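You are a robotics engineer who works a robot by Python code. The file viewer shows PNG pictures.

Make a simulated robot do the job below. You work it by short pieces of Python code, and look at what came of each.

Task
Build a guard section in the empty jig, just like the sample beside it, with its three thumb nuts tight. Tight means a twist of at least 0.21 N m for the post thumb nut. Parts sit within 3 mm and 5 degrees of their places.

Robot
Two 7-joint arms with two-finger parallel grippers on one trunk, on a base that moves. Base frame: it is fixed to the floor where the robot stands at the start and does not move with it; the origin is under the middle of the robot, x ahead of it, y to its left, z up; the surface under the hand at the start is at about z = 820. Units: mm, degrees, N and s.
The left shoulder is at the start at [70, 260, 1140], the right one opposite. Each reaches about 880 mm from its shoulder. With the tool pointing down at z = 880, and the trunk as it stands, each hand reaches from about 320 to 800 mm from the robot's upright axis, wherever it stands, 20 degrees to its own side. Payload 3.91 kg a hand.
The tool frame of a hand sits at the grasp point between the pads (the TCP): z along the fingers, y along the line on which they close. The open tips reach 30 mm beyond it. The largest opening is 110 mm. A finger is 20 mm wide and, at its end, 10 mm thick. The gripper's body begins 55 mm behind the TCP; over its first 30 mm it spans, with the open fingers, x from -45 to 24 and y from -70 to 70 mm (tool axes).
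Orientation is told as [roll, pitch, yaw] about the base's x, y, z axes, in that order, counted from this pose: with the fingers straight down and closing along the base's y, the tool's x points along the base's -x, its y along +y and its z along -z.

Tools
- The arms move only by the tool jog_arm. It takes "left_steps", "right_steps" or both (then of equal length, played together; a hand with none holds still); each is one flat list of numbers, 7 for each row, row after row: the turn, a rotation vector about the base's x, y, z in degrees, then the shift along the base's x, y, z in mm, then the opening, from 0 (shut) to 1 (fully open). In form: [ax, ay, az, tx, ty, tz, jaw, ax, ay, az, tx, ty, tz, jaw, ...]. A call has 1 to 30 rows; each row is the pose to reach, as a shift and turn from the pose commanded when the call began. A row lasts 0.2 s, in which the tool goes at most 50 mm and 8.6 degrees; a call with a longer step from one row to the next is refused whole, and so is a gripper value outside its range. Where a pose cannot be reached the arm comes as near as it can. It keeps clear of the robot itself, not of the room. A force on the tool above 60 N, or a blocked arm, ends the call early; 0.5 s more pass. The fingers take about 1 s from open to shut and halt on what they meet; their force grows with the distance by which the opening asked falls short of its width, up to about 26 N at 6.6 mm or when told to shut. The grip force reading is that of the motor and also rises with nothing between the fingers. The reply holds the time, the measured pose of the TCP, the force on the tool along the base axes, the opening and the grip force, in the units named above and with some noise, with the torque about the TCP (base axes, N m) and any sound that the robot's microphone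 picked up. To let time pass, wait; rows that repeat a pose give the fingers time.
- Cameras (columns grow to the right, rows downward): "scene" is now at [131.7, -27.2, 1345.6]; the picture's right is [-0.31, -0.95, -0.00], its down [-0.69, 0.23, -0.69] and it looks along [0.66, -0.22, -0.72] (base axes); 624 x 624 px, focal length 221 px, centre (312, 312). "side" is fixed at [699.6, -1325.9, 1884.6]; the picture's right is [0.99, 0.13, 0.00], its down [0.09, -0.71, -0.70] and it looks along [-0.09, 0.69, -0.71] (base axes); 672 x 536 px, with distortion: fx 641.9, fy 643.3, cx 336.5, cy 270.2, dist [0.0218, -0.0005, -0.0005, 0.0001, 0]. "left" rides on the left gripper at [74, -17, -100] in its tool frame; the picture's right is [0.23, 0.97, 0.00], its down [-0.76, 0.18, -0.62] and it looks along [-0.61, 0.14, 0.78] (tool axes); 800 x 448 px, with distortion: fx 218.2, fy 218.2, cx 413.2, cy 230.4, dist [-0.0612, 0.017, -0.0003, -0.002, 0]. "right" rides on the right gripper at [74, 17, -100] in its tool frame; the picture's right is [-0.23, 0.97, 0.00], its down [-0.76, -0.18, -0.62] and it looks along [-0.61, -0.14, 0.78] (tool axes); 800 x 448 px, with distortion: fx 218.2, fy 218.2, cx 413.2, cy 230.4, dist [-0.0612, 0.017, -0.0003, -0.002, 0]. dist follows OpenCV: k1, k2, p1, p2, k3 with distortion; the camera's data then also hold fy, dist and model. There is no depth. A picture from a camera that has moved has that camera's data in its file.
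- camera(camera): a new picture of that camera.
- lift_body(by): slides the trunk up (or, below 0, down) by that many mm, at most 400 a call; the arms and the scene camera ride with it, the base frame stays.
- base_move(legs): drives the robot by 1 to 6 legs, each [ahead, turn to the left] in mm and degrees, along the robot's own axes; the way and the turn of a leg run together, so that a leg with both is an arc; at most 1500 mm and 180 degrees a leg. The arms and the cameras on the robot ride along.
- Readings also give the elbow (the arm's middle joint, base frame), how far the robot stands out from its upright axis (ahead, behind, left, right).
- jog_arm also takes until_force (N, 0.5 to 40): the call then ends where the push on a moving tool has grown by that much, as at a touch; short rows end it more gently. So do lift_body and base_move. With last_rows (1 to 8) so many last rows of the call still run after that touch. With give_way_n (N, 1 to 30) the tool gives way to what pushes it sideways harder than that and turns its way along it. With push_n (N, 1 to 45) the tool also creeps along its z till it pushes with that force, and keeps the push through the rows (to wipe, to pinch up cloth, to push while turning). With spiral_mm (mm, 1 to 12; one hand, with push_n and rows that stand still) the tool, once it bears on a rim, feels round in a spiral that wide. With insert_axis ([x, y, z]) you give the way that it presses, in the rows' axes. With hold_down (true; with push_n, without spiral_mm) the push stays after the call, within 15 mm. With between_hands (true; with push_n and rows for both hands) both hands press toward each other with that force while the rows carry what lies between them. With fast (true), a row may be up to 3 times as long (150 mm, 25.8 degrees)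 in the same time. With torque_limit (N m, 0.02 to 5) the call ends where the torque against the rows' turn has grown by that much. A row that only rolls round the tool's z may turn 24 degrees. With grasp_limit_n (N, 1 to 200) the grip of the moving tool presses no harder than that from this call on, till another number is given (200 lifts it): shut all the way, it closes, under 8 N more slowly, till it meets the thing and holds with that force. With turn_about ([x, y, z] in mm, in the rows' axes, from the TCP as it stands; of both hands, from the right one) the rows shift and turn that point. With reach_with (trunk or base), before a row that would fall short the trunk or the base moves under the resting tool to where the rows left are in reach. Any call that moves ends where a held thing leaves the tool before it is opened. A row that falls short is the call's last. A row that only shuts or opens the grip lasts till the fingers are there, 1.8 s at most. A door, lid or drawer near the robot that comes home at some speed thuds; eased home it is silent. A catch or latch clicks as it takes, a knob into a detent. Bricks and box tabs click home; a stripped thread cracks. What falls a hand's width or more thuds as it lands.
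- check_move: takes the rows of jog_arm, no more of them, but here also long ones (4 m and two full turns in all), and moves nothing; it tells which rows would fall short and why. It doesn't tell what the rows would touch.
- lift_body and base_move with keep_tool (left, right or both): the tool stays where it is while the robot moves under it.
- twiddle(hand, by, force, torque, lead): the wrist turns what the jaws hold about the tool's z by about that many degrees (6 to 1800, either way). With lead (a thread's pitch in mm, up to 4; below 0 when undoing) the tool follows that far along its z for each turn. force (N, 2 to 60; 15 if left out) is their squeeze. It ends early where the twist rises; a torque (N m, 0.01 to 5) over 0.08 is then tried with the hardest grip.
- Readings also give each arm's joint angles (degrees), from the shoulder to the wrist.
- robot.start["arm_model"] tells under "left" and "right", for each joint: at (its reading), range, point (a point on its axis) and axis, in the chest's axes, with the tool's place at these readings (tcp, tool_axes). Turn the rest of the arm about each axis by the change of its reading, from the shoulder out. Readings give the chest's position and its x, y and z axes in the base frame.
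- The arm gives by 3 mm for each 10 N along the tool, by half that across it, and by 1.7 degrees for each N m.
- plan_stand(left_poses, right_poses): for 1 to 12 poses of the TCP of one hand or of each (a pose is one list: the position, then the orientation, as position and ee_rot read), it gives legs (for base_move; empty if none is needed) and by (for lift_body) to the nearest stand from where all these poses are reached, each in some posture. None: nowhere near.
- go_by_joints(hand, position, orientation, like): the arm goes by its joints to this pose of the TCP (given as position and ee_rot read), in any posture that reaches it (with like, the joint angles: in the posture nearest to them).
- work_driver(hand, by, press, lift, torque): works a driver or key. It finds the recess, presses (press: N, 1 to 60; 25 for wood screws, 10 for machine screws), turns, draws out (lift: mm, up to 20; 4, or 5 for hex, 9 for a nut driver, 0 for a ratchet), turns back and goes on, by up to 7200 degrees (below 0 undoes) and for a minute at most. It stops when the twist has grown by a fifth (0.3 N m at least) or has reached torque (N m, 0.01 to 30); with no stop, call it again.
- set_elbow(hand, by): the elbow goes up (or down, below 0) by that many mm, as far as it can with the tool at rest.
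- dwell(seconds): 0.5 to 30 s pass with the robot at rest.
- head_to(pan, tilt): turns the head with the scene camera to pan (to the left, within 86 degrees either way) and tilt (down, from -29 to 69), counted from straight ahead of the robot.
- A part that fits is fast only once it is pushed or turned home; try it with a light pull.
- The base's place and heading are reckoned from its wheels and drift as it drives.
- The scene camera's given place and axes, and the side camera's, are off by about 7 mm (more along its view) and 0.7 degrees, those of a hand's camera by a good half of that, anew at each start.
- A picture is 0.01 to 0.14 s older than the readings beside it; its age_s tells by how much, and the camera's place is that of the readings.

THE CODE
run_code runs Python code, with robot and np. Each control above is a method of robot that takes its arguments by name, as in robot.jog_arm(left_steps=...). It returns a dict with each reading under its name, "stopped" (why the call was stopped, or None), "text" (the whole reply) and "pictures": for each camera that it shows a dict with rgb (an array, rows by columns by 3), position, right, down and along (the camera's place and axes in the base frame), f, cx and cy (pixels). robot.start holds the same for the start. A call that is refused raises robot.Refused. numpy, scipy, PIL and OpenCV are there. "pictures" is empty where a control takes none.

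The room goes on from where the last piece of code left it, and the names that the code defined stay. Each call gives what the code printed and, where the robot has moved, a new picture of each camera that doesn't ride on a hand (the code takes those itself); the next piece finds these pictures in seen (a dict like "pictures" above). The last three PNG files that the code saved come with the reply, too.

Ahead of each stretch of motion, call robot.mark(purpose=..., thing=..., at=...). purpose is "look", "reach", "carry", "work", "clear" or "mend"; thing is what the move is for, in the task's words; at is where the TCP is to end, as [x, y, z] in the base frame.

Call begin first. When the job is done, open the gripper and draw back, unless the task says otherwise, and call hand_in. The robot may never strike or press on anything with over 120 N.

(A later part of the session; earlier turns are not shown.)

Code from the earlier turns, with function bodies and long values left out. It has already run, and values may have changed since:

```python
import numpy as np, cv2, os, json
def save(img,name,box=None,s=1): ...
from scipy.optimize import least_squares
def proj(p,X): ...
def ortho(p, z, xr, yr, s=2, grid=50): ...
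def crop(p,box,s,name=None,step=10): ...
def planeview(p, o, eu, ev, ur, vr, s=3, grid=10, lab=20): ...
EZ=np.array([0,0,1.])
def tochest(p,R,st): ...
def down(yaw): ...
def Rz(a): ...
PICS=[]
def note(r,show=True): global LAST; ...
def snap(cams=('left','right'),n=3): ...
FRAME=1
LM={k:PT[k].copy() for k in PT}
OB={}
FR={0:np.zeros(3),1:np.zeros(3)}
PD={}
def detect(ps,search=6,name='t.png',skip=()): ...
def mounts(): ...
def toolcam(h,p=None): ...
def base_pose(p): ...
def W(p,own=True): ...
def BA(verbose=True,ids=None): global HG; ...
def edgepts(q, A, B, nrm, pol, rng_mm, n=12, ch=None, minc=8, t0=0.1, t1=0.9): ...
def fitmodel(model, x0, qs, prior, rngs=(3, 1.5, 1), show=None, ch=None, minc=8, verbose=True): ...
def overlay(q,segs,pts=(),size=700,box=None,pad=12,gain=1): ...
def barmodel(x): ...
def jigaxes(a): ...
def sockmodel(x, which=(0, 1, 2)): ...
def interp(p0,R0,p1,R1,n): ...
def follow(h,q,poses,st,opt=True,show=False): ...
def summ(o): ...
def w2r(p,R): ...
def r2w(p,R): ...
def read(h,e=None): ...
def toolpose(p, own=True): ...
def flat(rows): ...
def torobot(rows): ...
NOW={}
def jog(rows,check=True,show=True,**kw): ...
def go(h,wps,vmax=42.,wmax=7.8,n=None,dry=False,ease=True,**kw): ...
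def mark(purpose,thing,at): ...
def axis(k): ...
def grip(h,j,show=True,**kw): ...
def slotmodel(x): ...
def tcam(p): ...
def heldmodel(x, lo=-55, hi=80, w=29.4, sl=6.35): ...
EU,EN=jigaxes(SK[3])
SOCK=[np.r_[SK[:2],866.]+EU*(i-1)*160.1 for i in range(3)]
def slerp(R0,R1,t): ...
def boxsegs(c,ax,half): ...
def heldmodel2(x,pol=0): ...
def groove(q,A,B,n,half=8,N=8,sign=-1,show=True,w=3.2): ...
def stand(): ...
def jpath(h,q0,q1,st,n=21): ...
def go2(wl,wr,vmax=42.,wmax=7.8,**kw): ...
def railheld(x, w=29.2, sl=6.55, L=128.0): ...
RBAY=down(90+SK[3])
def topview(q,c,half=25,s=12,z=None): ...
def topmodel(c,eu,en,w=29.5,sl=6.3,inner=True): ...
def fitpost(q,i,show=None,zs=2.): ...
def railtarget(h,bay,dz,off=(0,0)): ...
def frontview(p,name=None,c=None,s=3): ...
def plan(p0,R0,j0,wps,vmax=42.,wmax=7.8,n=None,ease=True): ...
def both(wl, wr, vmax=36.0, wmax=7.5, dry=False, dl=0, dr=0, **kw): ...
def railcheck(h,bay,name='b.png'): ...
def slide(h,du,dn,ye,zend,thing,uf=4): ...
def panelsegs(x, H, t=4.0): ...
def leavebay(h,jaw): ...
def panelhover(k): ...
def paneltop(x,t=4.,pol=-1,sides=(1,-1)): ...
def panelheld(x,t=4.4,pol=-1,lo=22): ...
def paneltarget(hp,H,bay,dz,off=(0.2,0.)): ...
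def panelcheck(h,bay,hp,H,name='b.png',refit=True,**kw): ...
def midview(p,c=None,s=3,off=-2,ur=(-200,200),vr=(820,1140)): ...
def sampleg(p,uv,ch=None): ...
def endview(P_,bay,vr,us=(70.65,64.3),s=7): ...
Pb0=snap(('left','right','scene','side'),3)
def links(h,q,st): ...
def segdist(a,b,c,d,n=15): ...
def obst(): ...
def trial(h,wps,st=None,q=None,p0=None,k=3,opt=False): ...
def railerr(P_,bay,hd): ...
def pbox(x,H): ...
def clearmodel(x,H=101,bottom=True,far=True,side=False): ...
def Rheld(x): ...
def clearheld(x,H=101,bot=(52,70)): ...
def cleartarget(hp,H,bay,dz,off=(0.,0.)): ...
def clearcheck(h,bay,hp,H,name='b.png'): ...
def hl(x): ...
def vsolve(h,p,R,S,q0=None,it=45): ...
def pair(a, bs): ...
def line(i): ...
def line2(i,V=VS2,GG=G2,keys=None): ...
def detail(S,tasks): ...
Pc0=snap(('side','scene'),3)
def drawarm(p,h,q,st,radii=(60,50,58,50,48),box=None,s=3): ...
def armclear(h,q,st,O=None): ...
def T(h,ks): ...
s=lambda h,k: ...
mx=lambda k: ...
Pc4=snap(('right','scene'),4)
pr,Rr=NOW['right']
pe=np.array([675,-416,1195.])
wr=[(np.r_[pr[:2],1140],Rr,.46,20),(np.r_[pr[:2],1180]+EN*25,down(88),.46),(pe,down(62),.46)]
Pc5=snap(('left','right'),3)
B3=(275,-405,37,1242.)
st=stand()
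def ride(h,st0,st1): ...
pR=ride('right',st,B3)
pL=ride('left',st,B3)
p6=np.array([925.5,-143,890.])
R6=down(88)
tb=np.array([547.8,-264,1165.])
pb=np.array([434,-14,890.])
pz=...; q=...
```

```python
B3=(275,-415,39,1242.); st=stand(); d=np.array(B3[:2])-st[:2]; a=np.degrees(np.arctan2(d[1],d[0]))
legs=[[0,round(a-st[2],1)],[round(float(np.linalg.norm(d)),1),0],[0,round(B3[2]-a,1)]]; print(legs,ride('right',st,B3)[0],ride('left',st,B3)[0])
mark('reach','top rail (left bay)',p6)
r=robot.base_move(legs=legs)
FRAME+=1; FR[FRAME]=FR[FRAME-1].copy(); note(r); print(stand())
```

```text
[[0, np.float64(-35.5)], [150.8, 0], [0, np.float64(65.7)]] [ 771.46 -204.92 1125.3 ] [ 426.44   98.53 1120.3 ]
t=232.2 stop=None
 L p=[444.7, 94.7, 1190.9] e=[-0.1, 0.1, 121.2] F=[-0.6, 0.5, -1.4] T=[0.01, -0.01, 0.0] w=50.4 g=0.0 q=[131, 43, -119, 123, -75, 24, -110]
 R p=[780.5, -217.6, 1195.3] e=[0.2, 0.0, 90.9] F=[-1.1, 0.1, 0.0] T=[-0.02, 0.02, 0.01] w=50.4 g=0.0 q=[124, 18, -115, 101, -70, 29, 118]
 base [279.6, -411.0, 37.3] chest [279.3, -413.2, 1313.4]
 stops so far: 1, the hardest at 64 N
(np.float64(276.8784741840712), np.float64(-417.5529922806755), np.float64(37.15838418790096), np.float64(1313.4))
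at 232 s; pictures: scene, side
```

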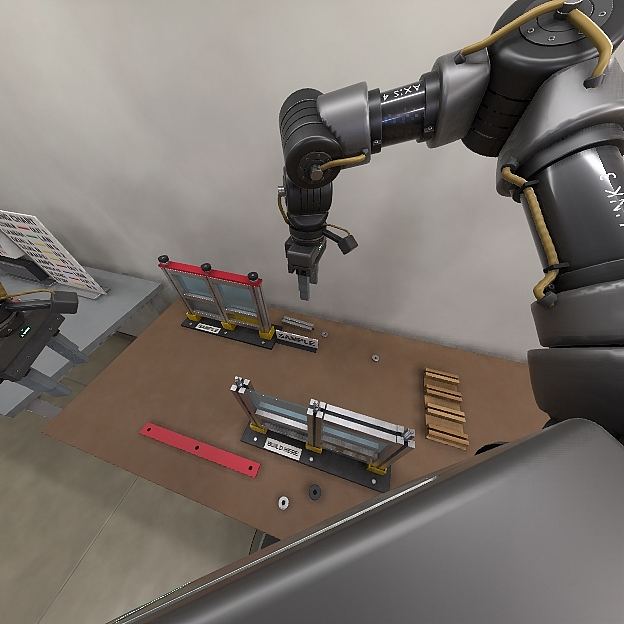

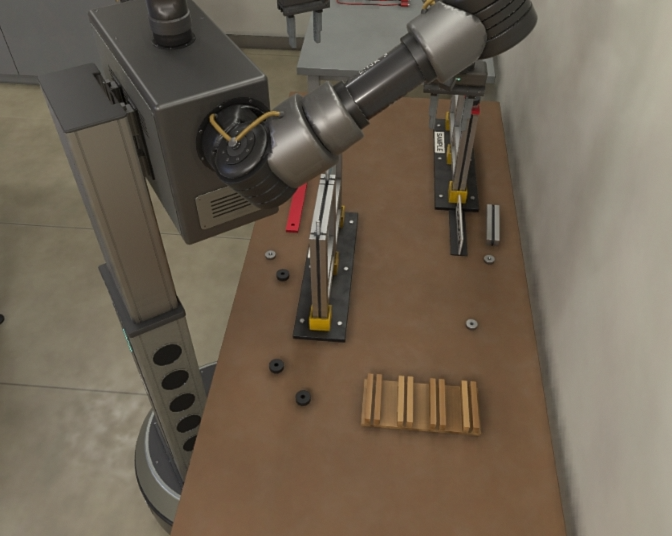

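```python
Pd0=snap(('left','right','scene'),4)
detect(list(Pd0.values()),search=9,name='t.png'); BA(1)
print({c:list(OB[Pd0[c]['id']]) for c in Pd0}, FR[FRAME], stand())
for h in ('left','right'): NOW[h]=toolpose(Pd0[h]); print(h,NOW[h][0],read(h)[0])
save(np.vstack([Pd0['left']['rgb'],Pd0['right']['rgb']]),'a.png')
```

```text
rms 0.8403989613837596 hand [ 23.31 -63.22  25.13  45.79   9.7   55.29  29.99]
scene [-0.69 -0.23  0.41  4.28 -2.08 12.42] +- [0.04 0.04 0.03 0.46 0.6  0.52]
side [-0.53 -0.11 -0.06  4.76  1.28  4.03] +- [0.04 0.05 0.05 1.51 1.24 1.26]
left [-0.07  0.52  0.23  0.01 -1.74 -1.69] +- [0.04 0.04 0.03 0.14 0.25 0.6 ]
right [ 0.01  0.26 -0.14 -2.42  5.09  9.73] +- [0.03 0.03 0.03 0.12 0.25 0.56]
{0: array([0., 0., 0.]), 1: array([-2.05, -5.32, -0.21]), 2: array([-3.3 , -4.41,  0.13])}
j1f [ 583.39 -152.33  832.41] [0.45 0.43 0.62]
j1n [ 503.17 -155.61  832.35] [0.44 0.4  0.62]
j2f [ 589.74 -312.04  832.47] [0.45 0.42 0.62]
j2n [ 509.59 -315.38  832.37] [0.45 0.4  0.62]
j3f [ 596.28 -472.18  832.43] [0.5  0.45 0.62]
j3n [ 516.07 -475.17  832.39] [0.49 0.42 0.62]
spacing [np.float64(159.9), np.float64(159.92), np.float64(159.84), np.float64(160.27), np.float64(160.17), np.float64(160.13), np.float64(80.3), np.float64(80.26)]
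{'left': ['h1', 'h2', 's1'], 'right': ['h1', 'h2', 'j1f', 'j2f', 's2', 's3', 'w1', 'w3'], 'scene': ['h1', 'h2', 'h3', 'j1n', 'j2n', 'j3n', 'n1', 's1', 's2', 's3', 'w1', 'w2', 'w3']} [-3.3  -4.41  0.13] (np.float64(276.2236441849833), np.float64(-418.2015503424112), np.float64(37.4925985596704), np.float64(1313.4))
left [ 438.94   90.64 1191.19] [ 440.49   90.07 1190.9 ]
right [ 776.25 -220.91 1194.85] [ 776.99 -221.49 1195.3 ]
at 232 s; pictures: t.png, a.png
```

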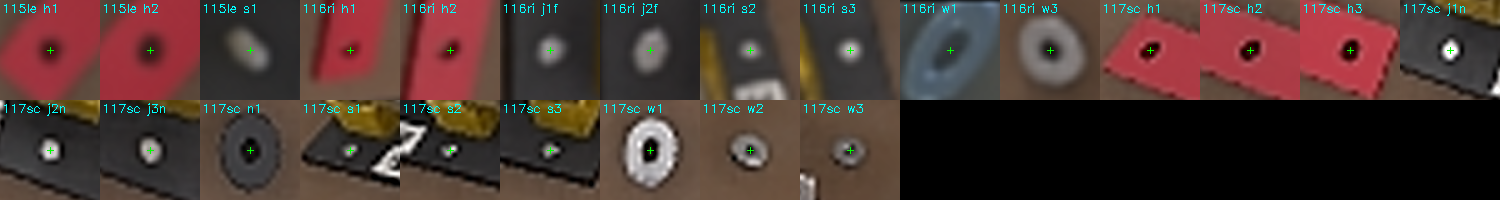

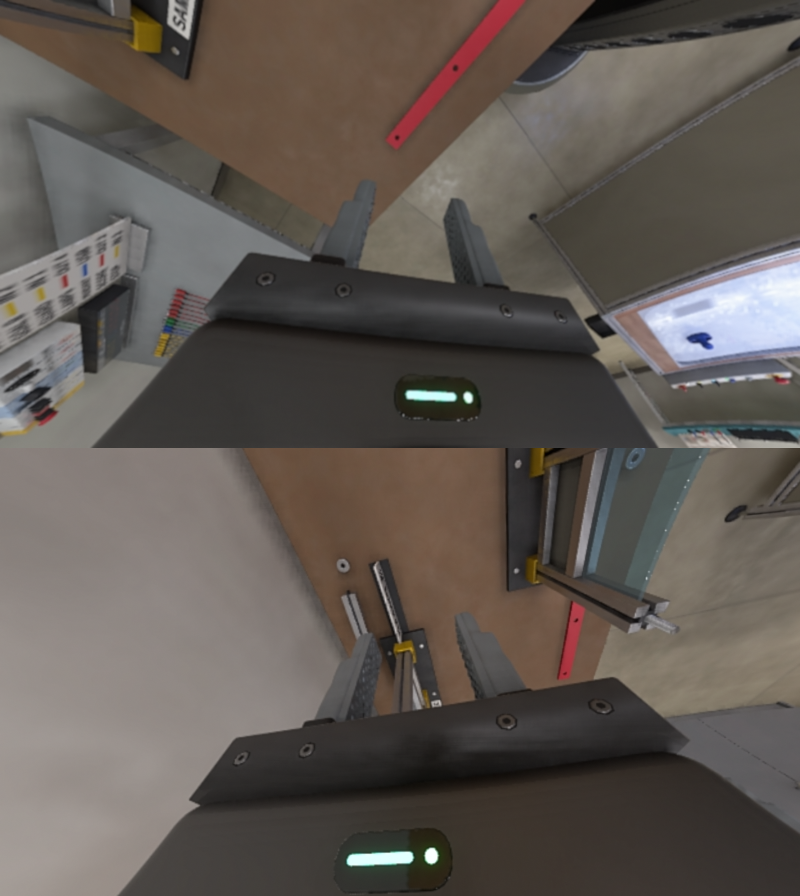

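```python
save(np.hstack([ortho(W(Pd0['right']),818,(780,1100),(-330,30),s=2,grid=50),ortho(W(Pc0['side']),818,(780,1100),(-330,30),s=2,grid=50)]),'a.png')
Ps=snap(('side',),3)['side']
st=stand(); Rb=Rz(st[2]); o=np.array([st[0],st[1],0])
sg=boxsegs(o+Rb@[15,0,0]+EZ*(st[3]-50),Rb.T,(113,165,130))
save(overlay(W(Ps),sg,size=1100,box=(60,0,400,300)),'b.png')
st2=st[:3]+(1242.,)
print([ (o+Rb@[128,s_*165,0]).round() for s_ in (1,-1)])
pR=ride('right',st,st2)
p6=np.array([925.9,-133,890.])
q,pz=trial('right',[(np.array([900,-160,1040.]),R6,.46),(p6+EZ*50,R6,.46),(p6,R6,.46,16),(p6-EZ*38,R6,.46,10)],st=st2,p0=pR,opt=True)
print(links('right',q,st2)[0].round())
tb=np.array([547.4,-254,1165.])
q,pz=trial('right',[(pz[0]+EZ*60,R6,0),(np.array([890,-185,1030.]),R6,0),(np.array([720,-245,1160.]),RBAY,0),(tb,RBAY,0),(tb-EZ*67,RBAY,0)],st=st2,p0=pz,q=q,opt=True)
```

```text
[array([ 277., -209.,    0.]), array([ 478., -471.,    0.])]
   [ 794 -213 1118] [ 126   16 -122   98  -64   31  117] m 20 j5 err 0.0 self 202 (151, 'upper/post2')
   [ 888 -169 1059] [ 114    9 -129   69  -65   34   99] m 18 j3 err 0.0 self 200 (102, 'fl/samp2')
   [ 924 -135  965] [  98    0 -132   41  -66   36   86] m 15 j3 err 0.0 self 198 (78, 'wr/samp2')
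   [ 926 -133  913] [  91   -3 -134   32  -64   37   83] m 13 j3 err 0.0 self 194 (54, 'wr/samp2')
   [ 926 -133  877] [  87   -5 -138   27  -60   39   84] m 9 j3 err 0.0 self 189 (40, 'wr/samp2')
   [ 926 -133  852] [  84   -7 -144   24  -55   43   87] m 3 j3 err 0.0 self 185 (38, 'wr/samp2')
   [ 926 -133  852] [  84   -7 -144   24  -55   43   87] m 3 j3 err 0.0 self 185 (38, 'wr/samp2')
[[ 446. -524. 1242.]
 [ 490. -582. 1242.]
 [ 571. -503. 1230.]
 [ 745. -309. 1176.]
 [ 874. -129. 1099.]
 [ 926. -133. 1042.]
 [ 926. -133.  987.]
 [ 926. -133.  852.]]
   [ 926 -133  872] [  86   -5 -139   26  -59   40   84] m 8 j3 err 0.0 self 188 (39, 'wr/samp2')
   [ 911 -159  985] [ 103    7 -126   57  -67   29   91] m 17 j5 err 0.0 self 209 (93, 'fl/samp2')
   [ 854 -207 1079] [ 119   15 -126   86  -64   30  107] m 20 j5 err 0.0 self 208 (137, 'fl/samp2')
   [ 763 -238 1149] [ 132   17 -122  107  -61   33  122] m 23 j5 err 0.0 self 201 (162, 'upper/post2')
   [ 645 -250 1163] [ 137   14 -112  123  -56   33  146] m 21 j4 err 0.0 self 161 (134, 'fl/post1')
   [ 547 -254 1142] [ 135    5 -101  131  -53   29  167] m 5 j7 err 0.0 self 92 (88, 'fl/post1')
   [ 547 -254 1098] [ 131    2 -106  133  -51   21  168] m 4 j7 err 0.0 self 100 (49, 'fl/post1')
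at 232 s; pictures: a.png, b.png
```

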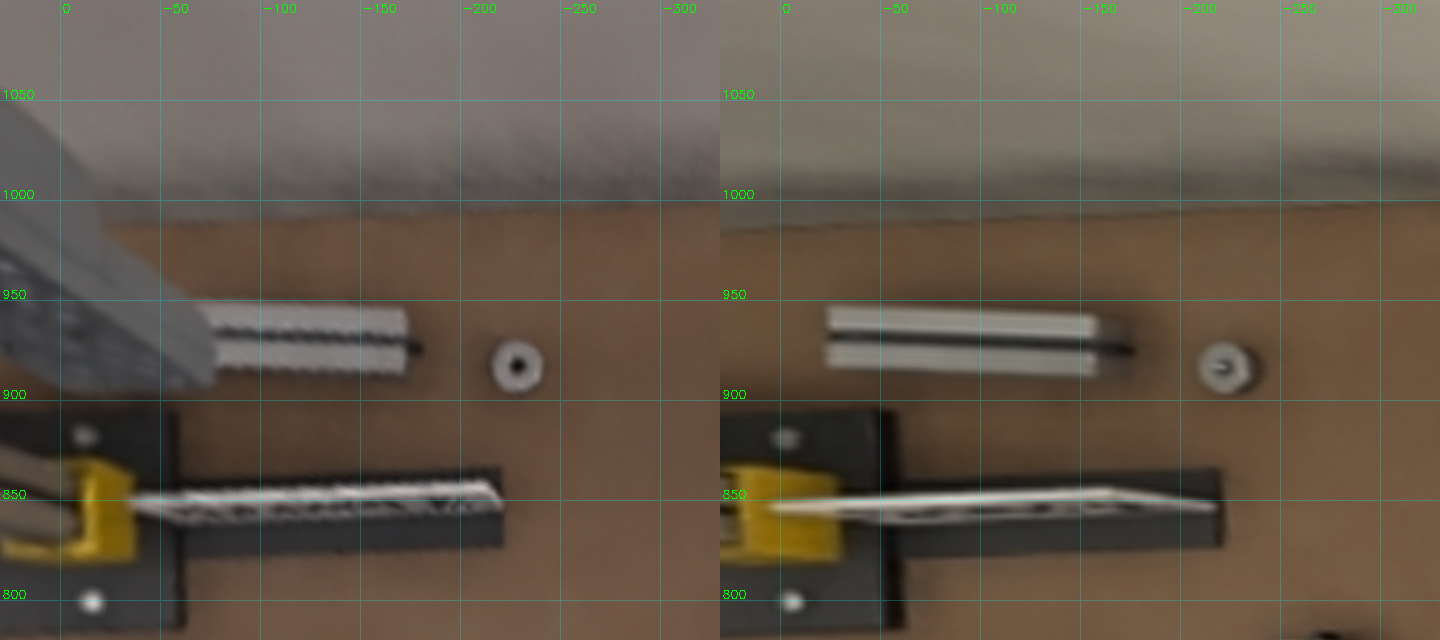

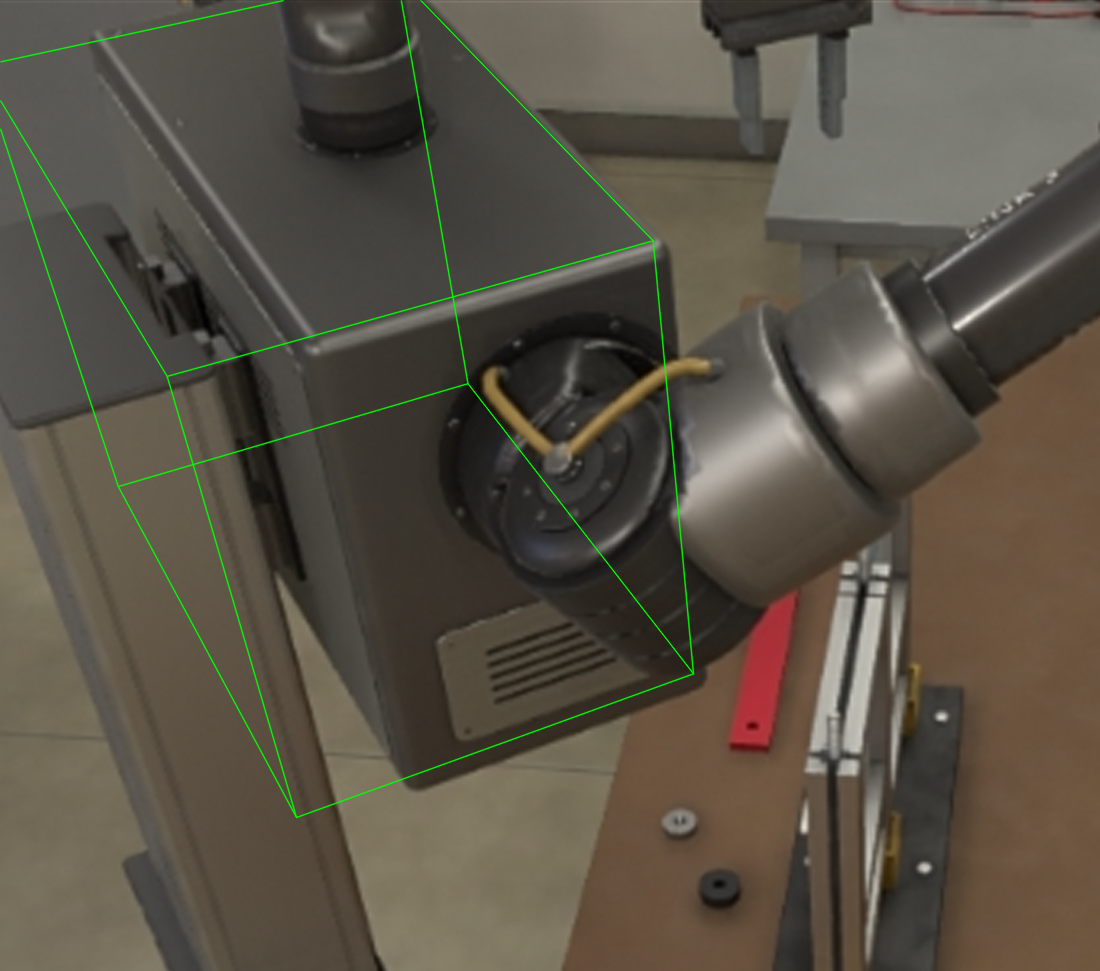

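```python
qs=W(Pc0['scene']); save(np.hstack([crop(Pc0['scene'],(400,200,540,340),5),crop(Ps,(470,0,610,140),5)]),'a.png')
save(np.hstack([ortho(qs,0,(800,1300),(-2600,-1100),s=.6,grid=100)]),'b.png')
save(ortho(W(Pc0['side']),818,(900,1150),(-1100,500),s=.9,grid=100),'c.png')
```

```text
at 232 s; pictures: a.png, b.png, c.png
```

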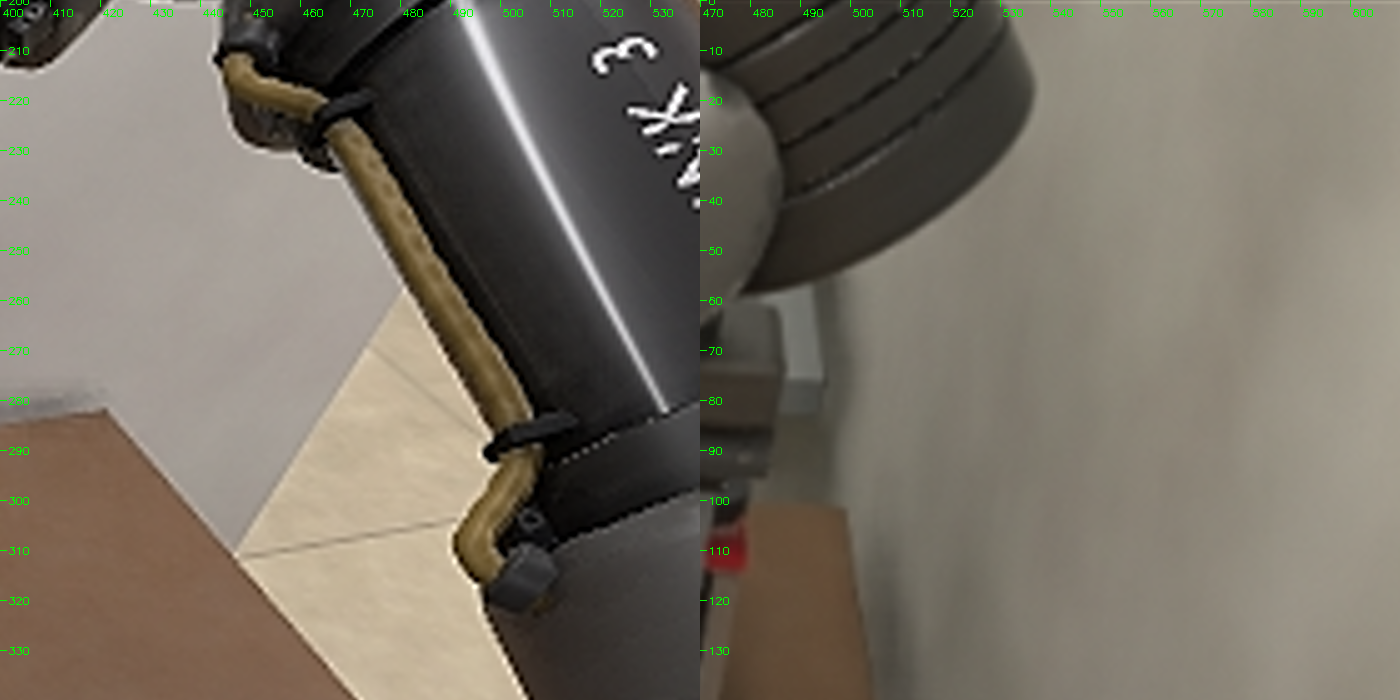

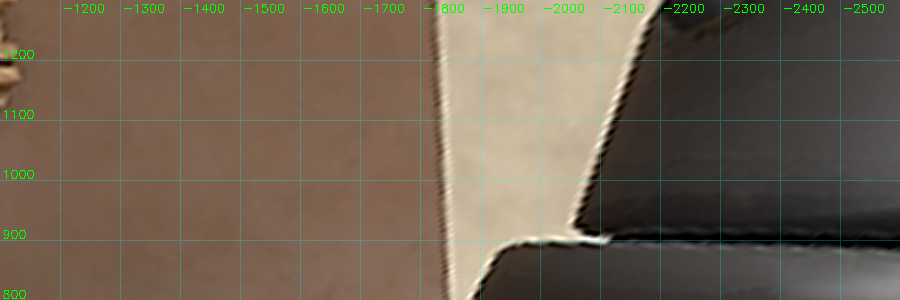

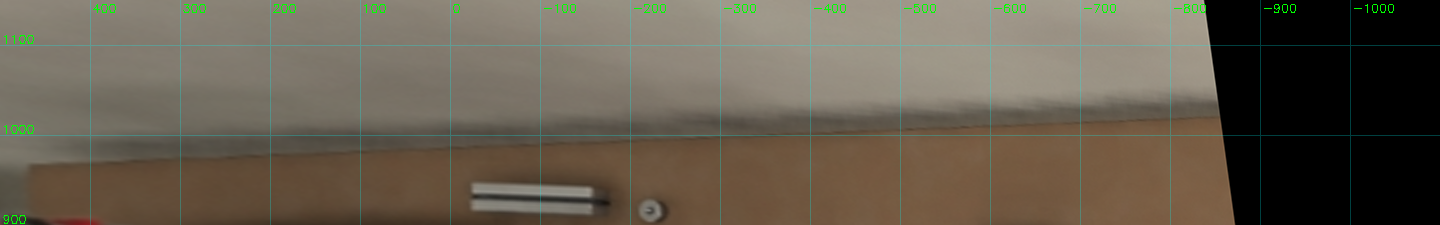

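```python
def unproj(q,uv,z):
    X=np.array([800.,-300.])
    s=least_squares(lambda x:proj(q,np.r_[x,z])-np.array(uv,float),X); return s.x
for uv in ((447,311),(464,284),(480,259)): print(uv,unproj(qs,uv,0))
qd=W(Ps)
for uv in ((497,85),(497,98),(494,77)): print(uv,unproj(qd,uv,0))
save(np.clip(crop(Pb0['side'],(440,0,560,140),8)*1.5,0,255).astype(np.uint8),'a.png')
save(Pd0['scene']['rgb'],'b.png')
```

```text
(447, 311) [ 1464.78 -1825.92]
(464, 284) [ 1789.51 -2224.7 ]
(480, 259) [ 2173.14 -2699.49]
(497, 85) [1166.17 2019.51]
(497, 98) [1161.02 1882.1 ]
(494, 77) [1152.58 2105.62]
at 232 s; pictures: a.png, b.png
```

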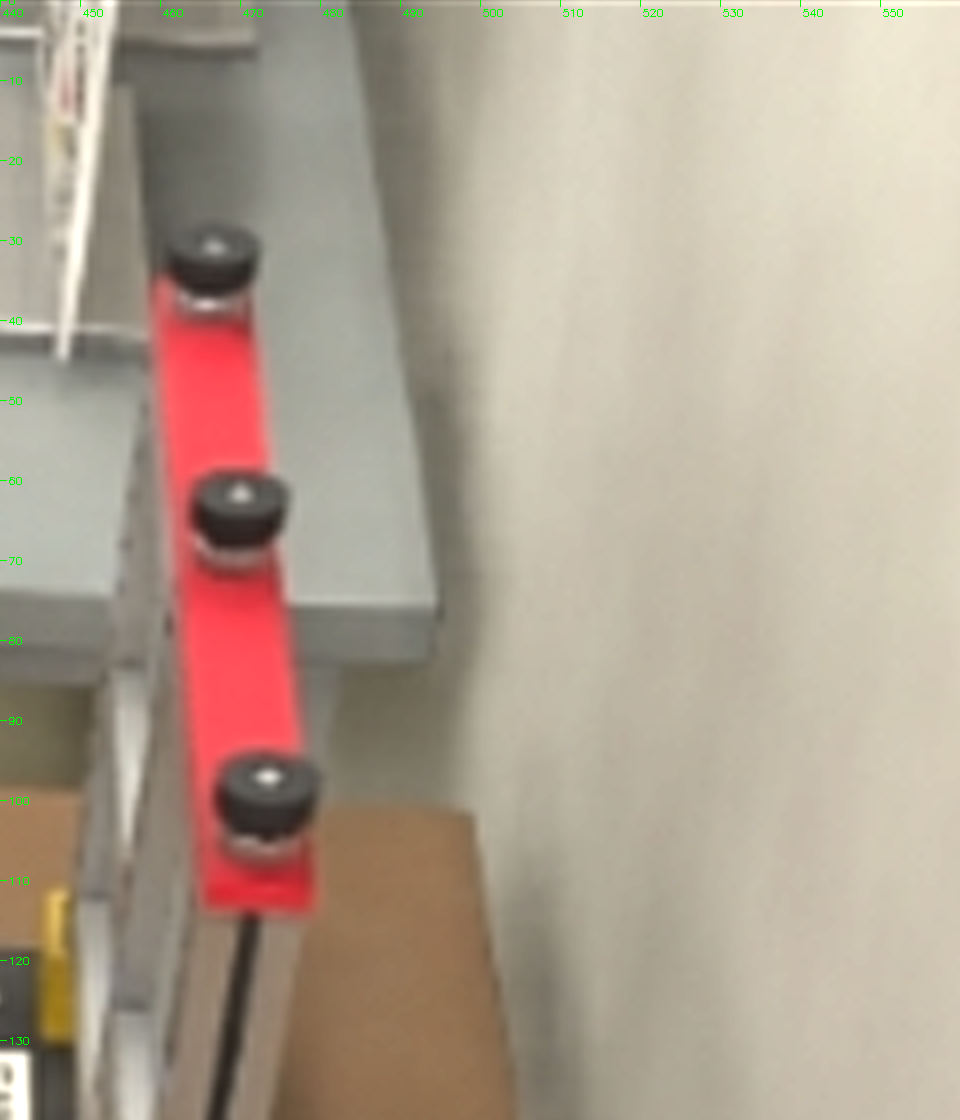

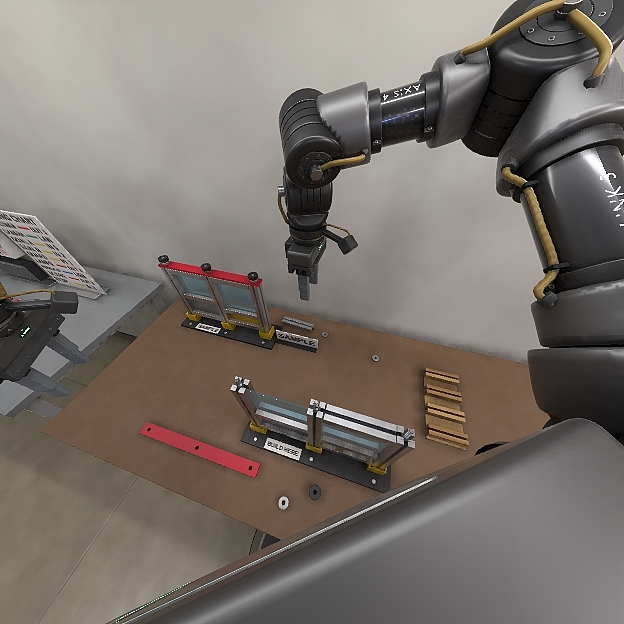

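```python
c0=[p for p in PICS if p['cam']=='scene' and p['frame']==0]; print([(p['id'],np.round(p['position'])) for p in c0])
save(np.hstack([c0[0]['rgb'],c0[-1]['rgb']]),'a.png')
save(np.clip(crop(Pd0['scene'],(60,250,220,410),6)*1.3,0,255).astype(np.uint8),'b.png')
print(qs['position'])
```

```text
[(0, array([ 132.,  -27., 1346.])), (6, array([ 132.,  -28., 1506.]))]
[ 284.35 -360.44 1509.45]
at 232 s; pictures: a.png, b.png
```

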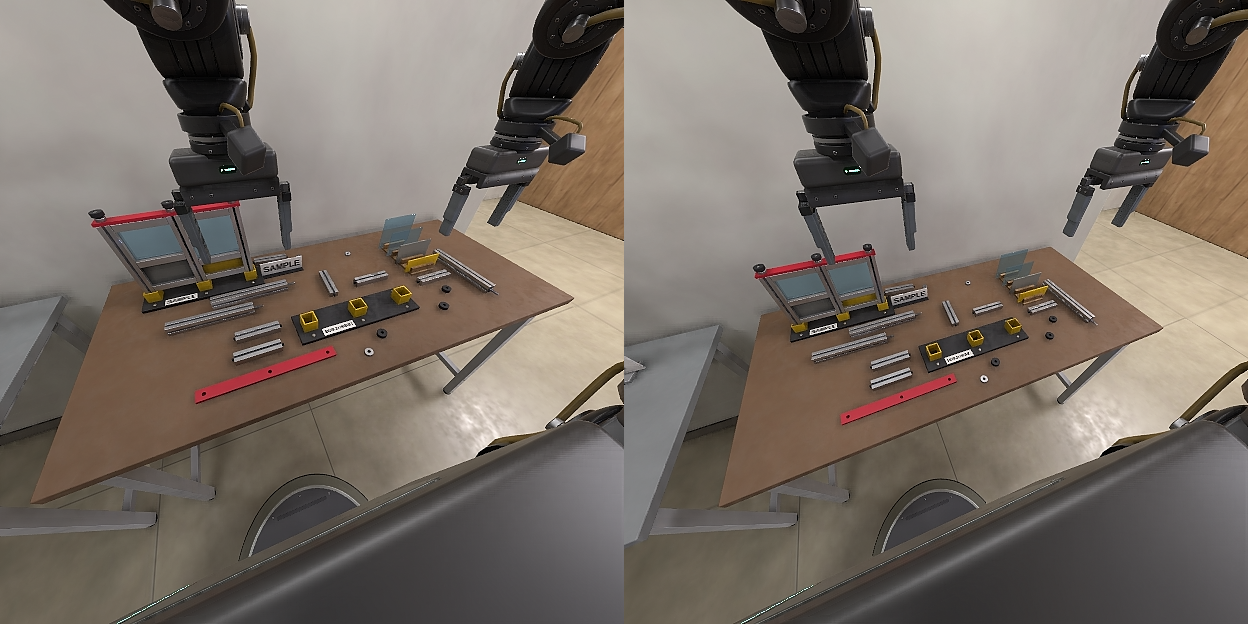

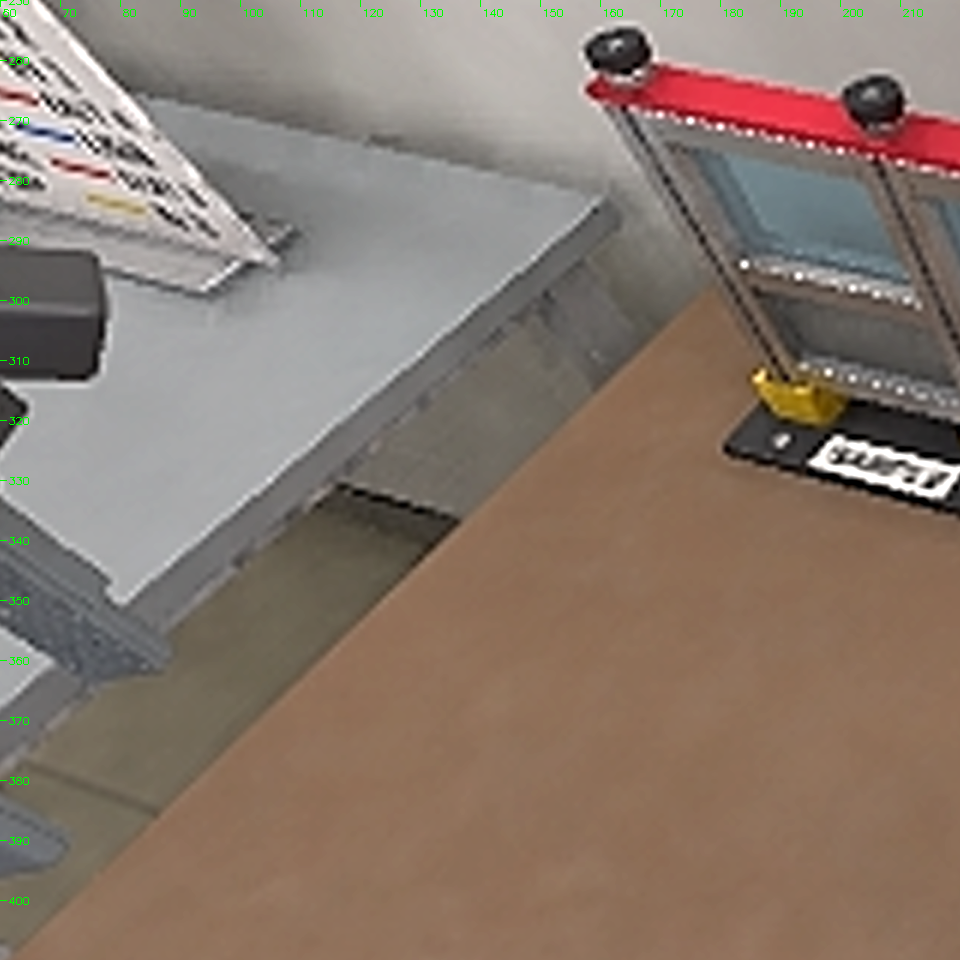

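```python
qd=W(Pd0['scene'])
for uv in ((114,333.5),(131,339.5)): print('skirting foot',unproj(qd,uv,0))
for uv in ((117,330.5),(135,336.5)): print('skirting top z=80',unproj(qd,uv,80))
save(np.hstack([crop(c0[0],(420,170,500,250),8),crop(c0[1],(405,195,485,275),8)]),'a.png')
```

```text
skirting foot [ 941.37 1650.72]
skirting foot [ 940.75 1455.79]
skirting top z=80 [ 944.38 1548.89]
skirting top z=80 [ 945.66 1354.35]
at 232 s; pictures: a.png
```

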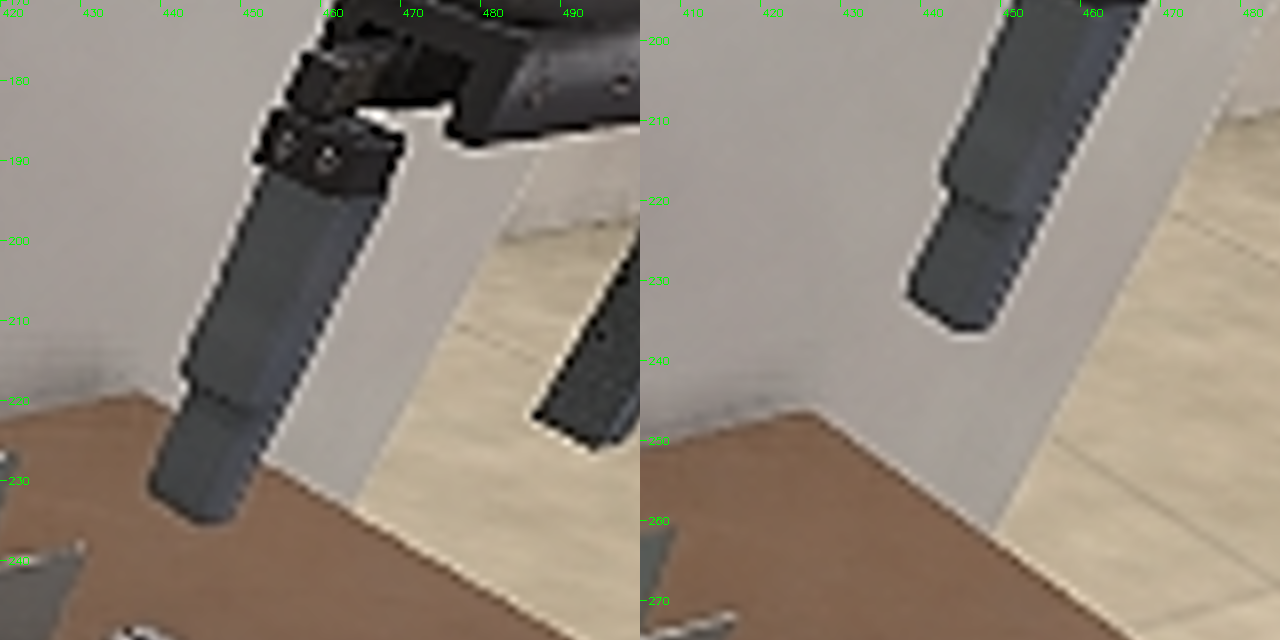

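```python
a0=W(c0[0])['position'][:2]; d0=np.mean([unproj(W(c0[0]),uv,0)-a0 for uv in ((464.3,233),(482,200))],0); a1=qs['position'][:2]; d1=np.array([1789.5,-2224.7])-a1
t=np.linalg.solve(np.c_[d0,-d1],a1-a0); e=a0+t[0]*d0; print('wall end',e,'wall x at y=-150:',e[0]-.0393*(-150-e[1]))
st=stand(); st2=st[:3]+(1238.,); pR=ride('right',st,st2)
p6=np.array([925.4,-147.5,890.])
q,pz=trial('right',[(np.array([895,-170,1040.]),R6,.46),(p6+EZ*50,R6,.46),(p6,R6,.46,16),(p6-EZ*38,R6,.46,10)],st=st2,p0=pR,opt=True)
mark('reach','top rail (left bay)',p6)
r=note(robot.lift_body(by=-75))
for h in ('left','right'): NOW[h]=read(h)
print(stand(),armclear('right',r['right_joint angles'],stand()))
```

```text
wall end [ 1057.52 -1318.08] wall x at y=-150: 1011.6107636653657
   [ 794 -214 1114] [ 126   16 -122   98  -64   31  117] m 20 j5 err 0.0 self 202 (147, 'upper/post2')
   [ 886 -175 1053] [ 114   10 -129   71  -64   33  100] m 18 j3 err 0.0 self 202 (105, 'fl/samp2')
   [ 924 -149  962] [ 100    3 -130   48  -65   33   88] m 17 j3 err 0.0 self 204 (87, 'wr/samp2')
   [ 925 -148  912] [  93    2 -129   41  -65   30   84] m 18 j3 err 0.0 self 203 (70, 'wr/samp2')
   [ 925 -148  877] [  88    0 -129   35  -64   30   82] m 18 j3 err 0.0 self 199 (59, 'wr/samp2')
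   [ 925 -148  852] [  85   -2 -131   29  -62   32   81] m 16 j3 err 0.0 self 193 (53, 'wr/samp2')
   [ 925 -148  852] [  85   -2 -131   29  -62   32   81] m 16 j3 err 0.0 self 193 (53, 'wr/samp2')
t=233.8 stop=None
 L p=[444.3, 94.3, 1115.8] e=[-0.1, 0.0, 121.2] F=[0.2, 0.5, -0.7] T=[0.0, 0.02, 0.03] w=50.4 g=0.1 q=[131, 43, -119, 123, -75, 24, -110]
 R p=[777.9, -217.6, 1120.8] e=[0.2, 0.0, 90.8] F=[-0.2, 0.3, -0.7] T=[0.01, 0.02, 0.0] w=50.4 g=0.1 q=[124, 18, -115, 101, -70, 29, 118]
 base [279.6, -411.0, 37.2] chest [278.6, -412.7, 1238.0]
 stops so far: 1, the hardest at 64 N
(np.float64(275.5225318119513), np.float64(-417.70311133873935), np.float64(37.47653742135844), np.float64(1238.0)) (145, 'upper/post2')
at 234 s; pictures: scene, side
```

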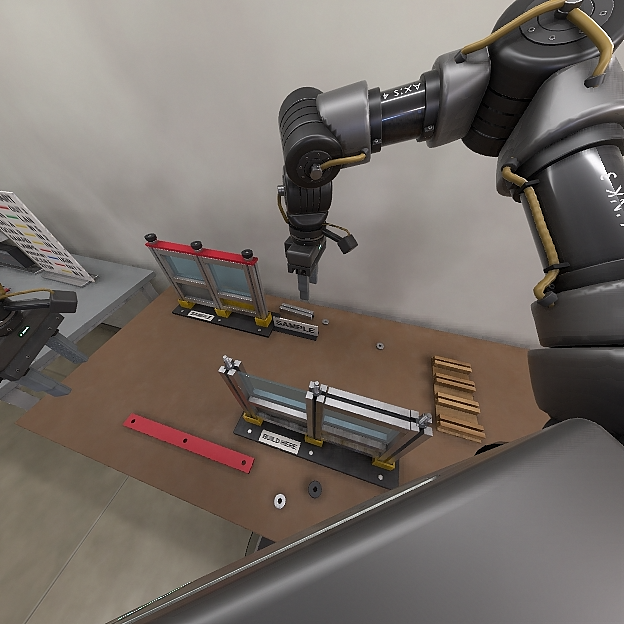

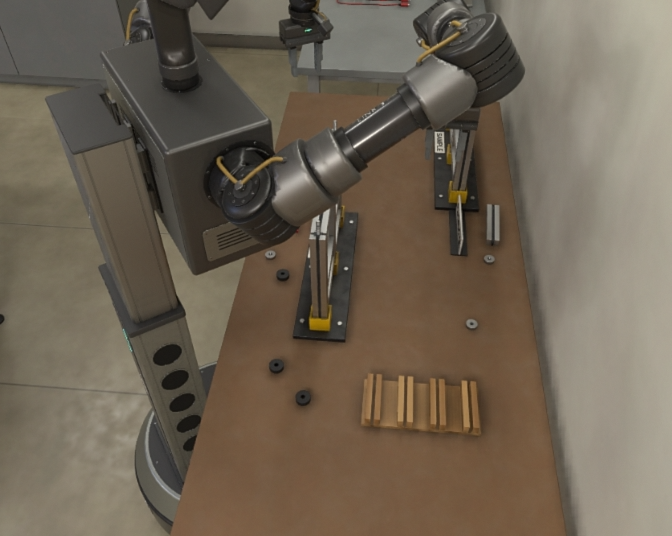

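```python
Pd1=snap(('left','right','scene'),3)
detect(list(Pd1.values()),search=5,name=None); BA(0); print(FR[FRAME])
for h in ('left','right'): NOW[h]=toolpose(Pd1[h])
hb=(LM['h1']+LM['h2']+LM['h3'])/3; db=LM['h1']-LM['h3']; yb=np.degrees(np.arctan2(db[1],db[0])); print(hb,yb,np.linalg.norm(db))
pb=np.r_[hb[:2],885]; Rb_=down(yb)
wr=[(np.array([895,-170,1040.]),R6,.46),(p6+EZ*50,R6,.46),(p6,R6,.46,16)]
wl=[(np.array([452,30,1010.]),down(103),.46),(pb+EZ*45+EN*4,Rb_,.46),(pb,Rb_,.46,16)]
trial('left',wl,opt=True)
mark('reach','top rail (left bay)',p6)
r=both(wl,wr)
print(armclear('right',r['right_joint angles'],stand()))
Pd2=snap(('left','right'),4)
detect(list(Pd2.values()),search=5,name=None); BA(0); print({c:(list(OB[p['id']]),PD.get(p['id'])) for c,p in Pd2.items()})
save(np.vstack([Pd2['left']['rgb'],Pd2['right']['rgb']]),'b.png')
```

```text
[-3.55 -3.98  0.11]
[434.06 -14.23 825.77] 92.67882333074252 320.2970517111442
   [ 444   81 1101] [ 133   40 -125  125  -68   22 -110] m 16 j5 err 0.0 self 256 (211, 'fl/post0')
   [ 452   24 1000] [ 117   34 -124  132  -62    5 -113] m 12 j4 err 0.0 self 223 (139, 'fl/post0')
   [438 -14 931] [ 106   29 -125  135  -61   -8 -115] m 9 j4 err 0.0 self 180 (103, 'wr/post0')
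   [434 -14 890] [  98   29 -125  132  -62  -14 -118] m 12 j4 err 0.0 self 185 (103, 'wr/post0')
   [434 -14 885] [  97   30 -125  131  -62  -15 -119] m 13 j4 err 0.0 self 187 (104, 'wr/post0')
{'left': 11, 'right': 13}
t=236.9 stop=None
 L p=[438.4, -8.8, 882.8] e=[0.3, 0.3, 92.7] F=[-0.6, 0.2, 0.0] T=[0.04, -0.02, 0.0] w=50.4 g=0.0 q=[97, 30, -125, 131, -62, -14, -119]
 R p=[930.0, -145.9, 888.7] e=[0.1, 0.2, 88.0] F=[0.6, 0.0, 0.2] T=[0.02, -0.01, 0.01] w=50.4 g=0.1 q=[90, 0, -130, 37, -64, 31, 83]
 base [279.6, -411.0, 37.2] chest [279.0, -412.3, 1237.7]
 left joints allow a turn about the tool's z of: [50.0, -290.0]
 right joints allow a turn about the tool's z of: [110.0, -270.0]
 stops so far: 1, the hardest at 64 N
  left aim [434.06 -14.23 885.  ] read [434.25 -13.   882.8 ] rot err [-0.31  0.29  0.13]
  right aim [ 925.4 -147.5  890. ] read [ 926.12 -149.13  888.7 ] rot err [-0.2   0.11  0.11]
(62, 'wr/samp2')
{'left': (['h2', 's1'], array([ 0.01, -0.07,  0.03, -0.2 , -0.18, -0.26])), 'right': (['w3'], array([-0.02,  0.01,  0.01,  0.17,  0.21,  0.21]))}
at 237 s; pictures: scene, side, b.png
```

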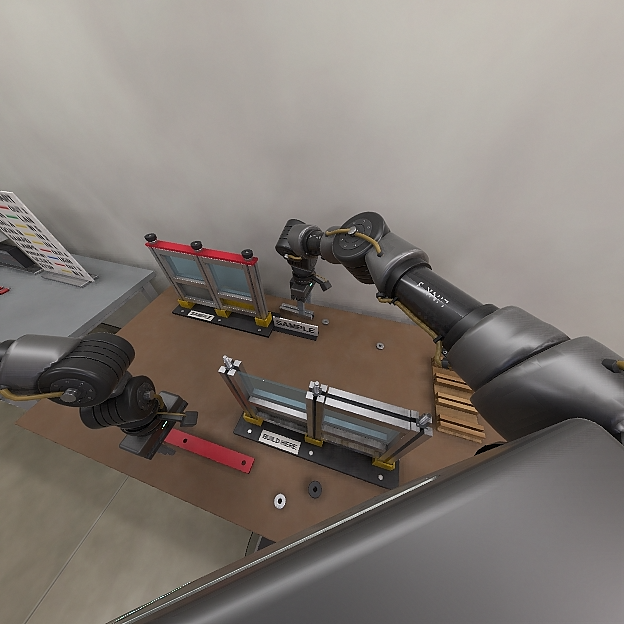

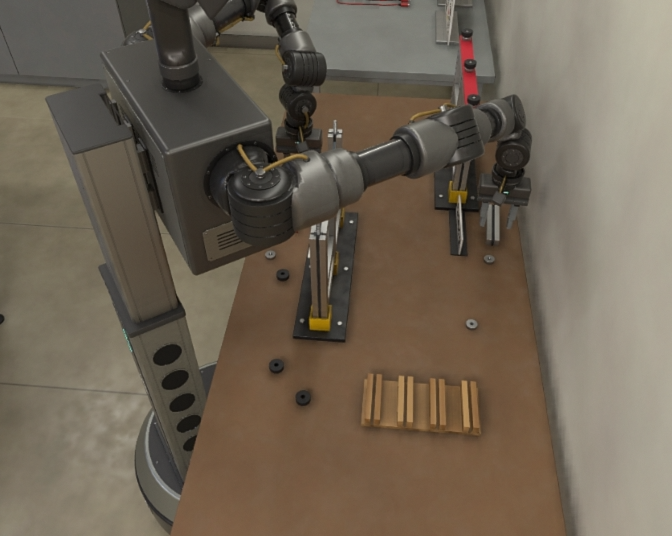

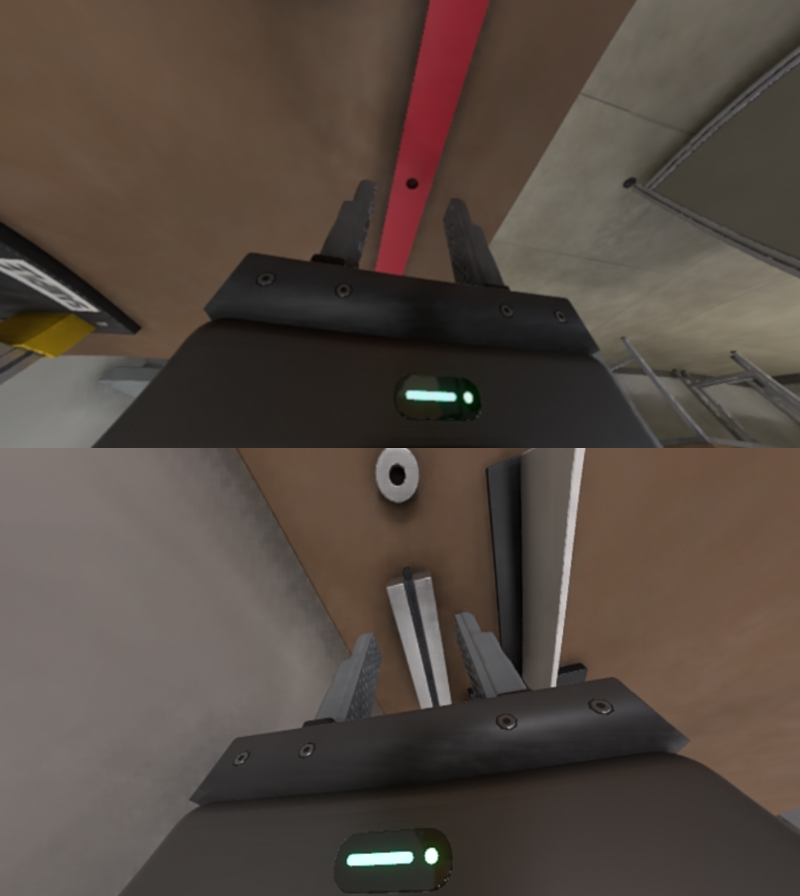

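```python
def endmodel(x,w=29.3,sl=6.5,z=837.8):
    # near end's middle (x,y), direction towards the camera
    c=np.array([x[0],x[1],z]); a=np.radians(x[2]); d=np.array([np.cos(a),np.sin(a),0]); n=np.array([-d[1],d[0],0]); E=[]
    for s in (1,-1):
        E.append((c-d*110+s*n*x[3]/2,c-d*2+s*n*x[3]/2,s*n,-1,24,{'t0':0,'t1':1})); E.append((c-d*110+s*n*x[4]/2,c-d*2+s*n*x[4]/2,s*n,1,24,{'t0':0,'t1':1}))
        E.append((c+s*n*5,c+s*n*13,d,-1,5))
    return E
x6=fitmodel(endmodel,[924.4,-176.5,-92,29.3,6.5],[W(Pd2['right'])],(3,3,2,1,1),rngs=(3,1.5,1),show='a.png',verbose=2)
for h in ('left','right'): NOW[h]=toolpose(Pd2[h]); print(NOW[h][0])
q=W(Pd2['right']); save(np.hstack([planeview(q,(845,0,0),(0,-1,0),EZ,(40,240),(810,920),4),]),'b.png')
```

```text
fit [ 923.16 -177.22  -92.27   29.47    6.48] sd [0.05 0.08 0.05 0.08 0.08]
   c0/e0:24,-0.03 c0/e1:24,0.04 c0/e2:5,0.01 c0/e3:24,0.02 c0/e4:24,-0.01 c0/e5:5,0.03
[434.33 -13.15 883.06]
[ 925.84 -147.78  888.49]
at 237 s; pictures: a.png, b.png
```

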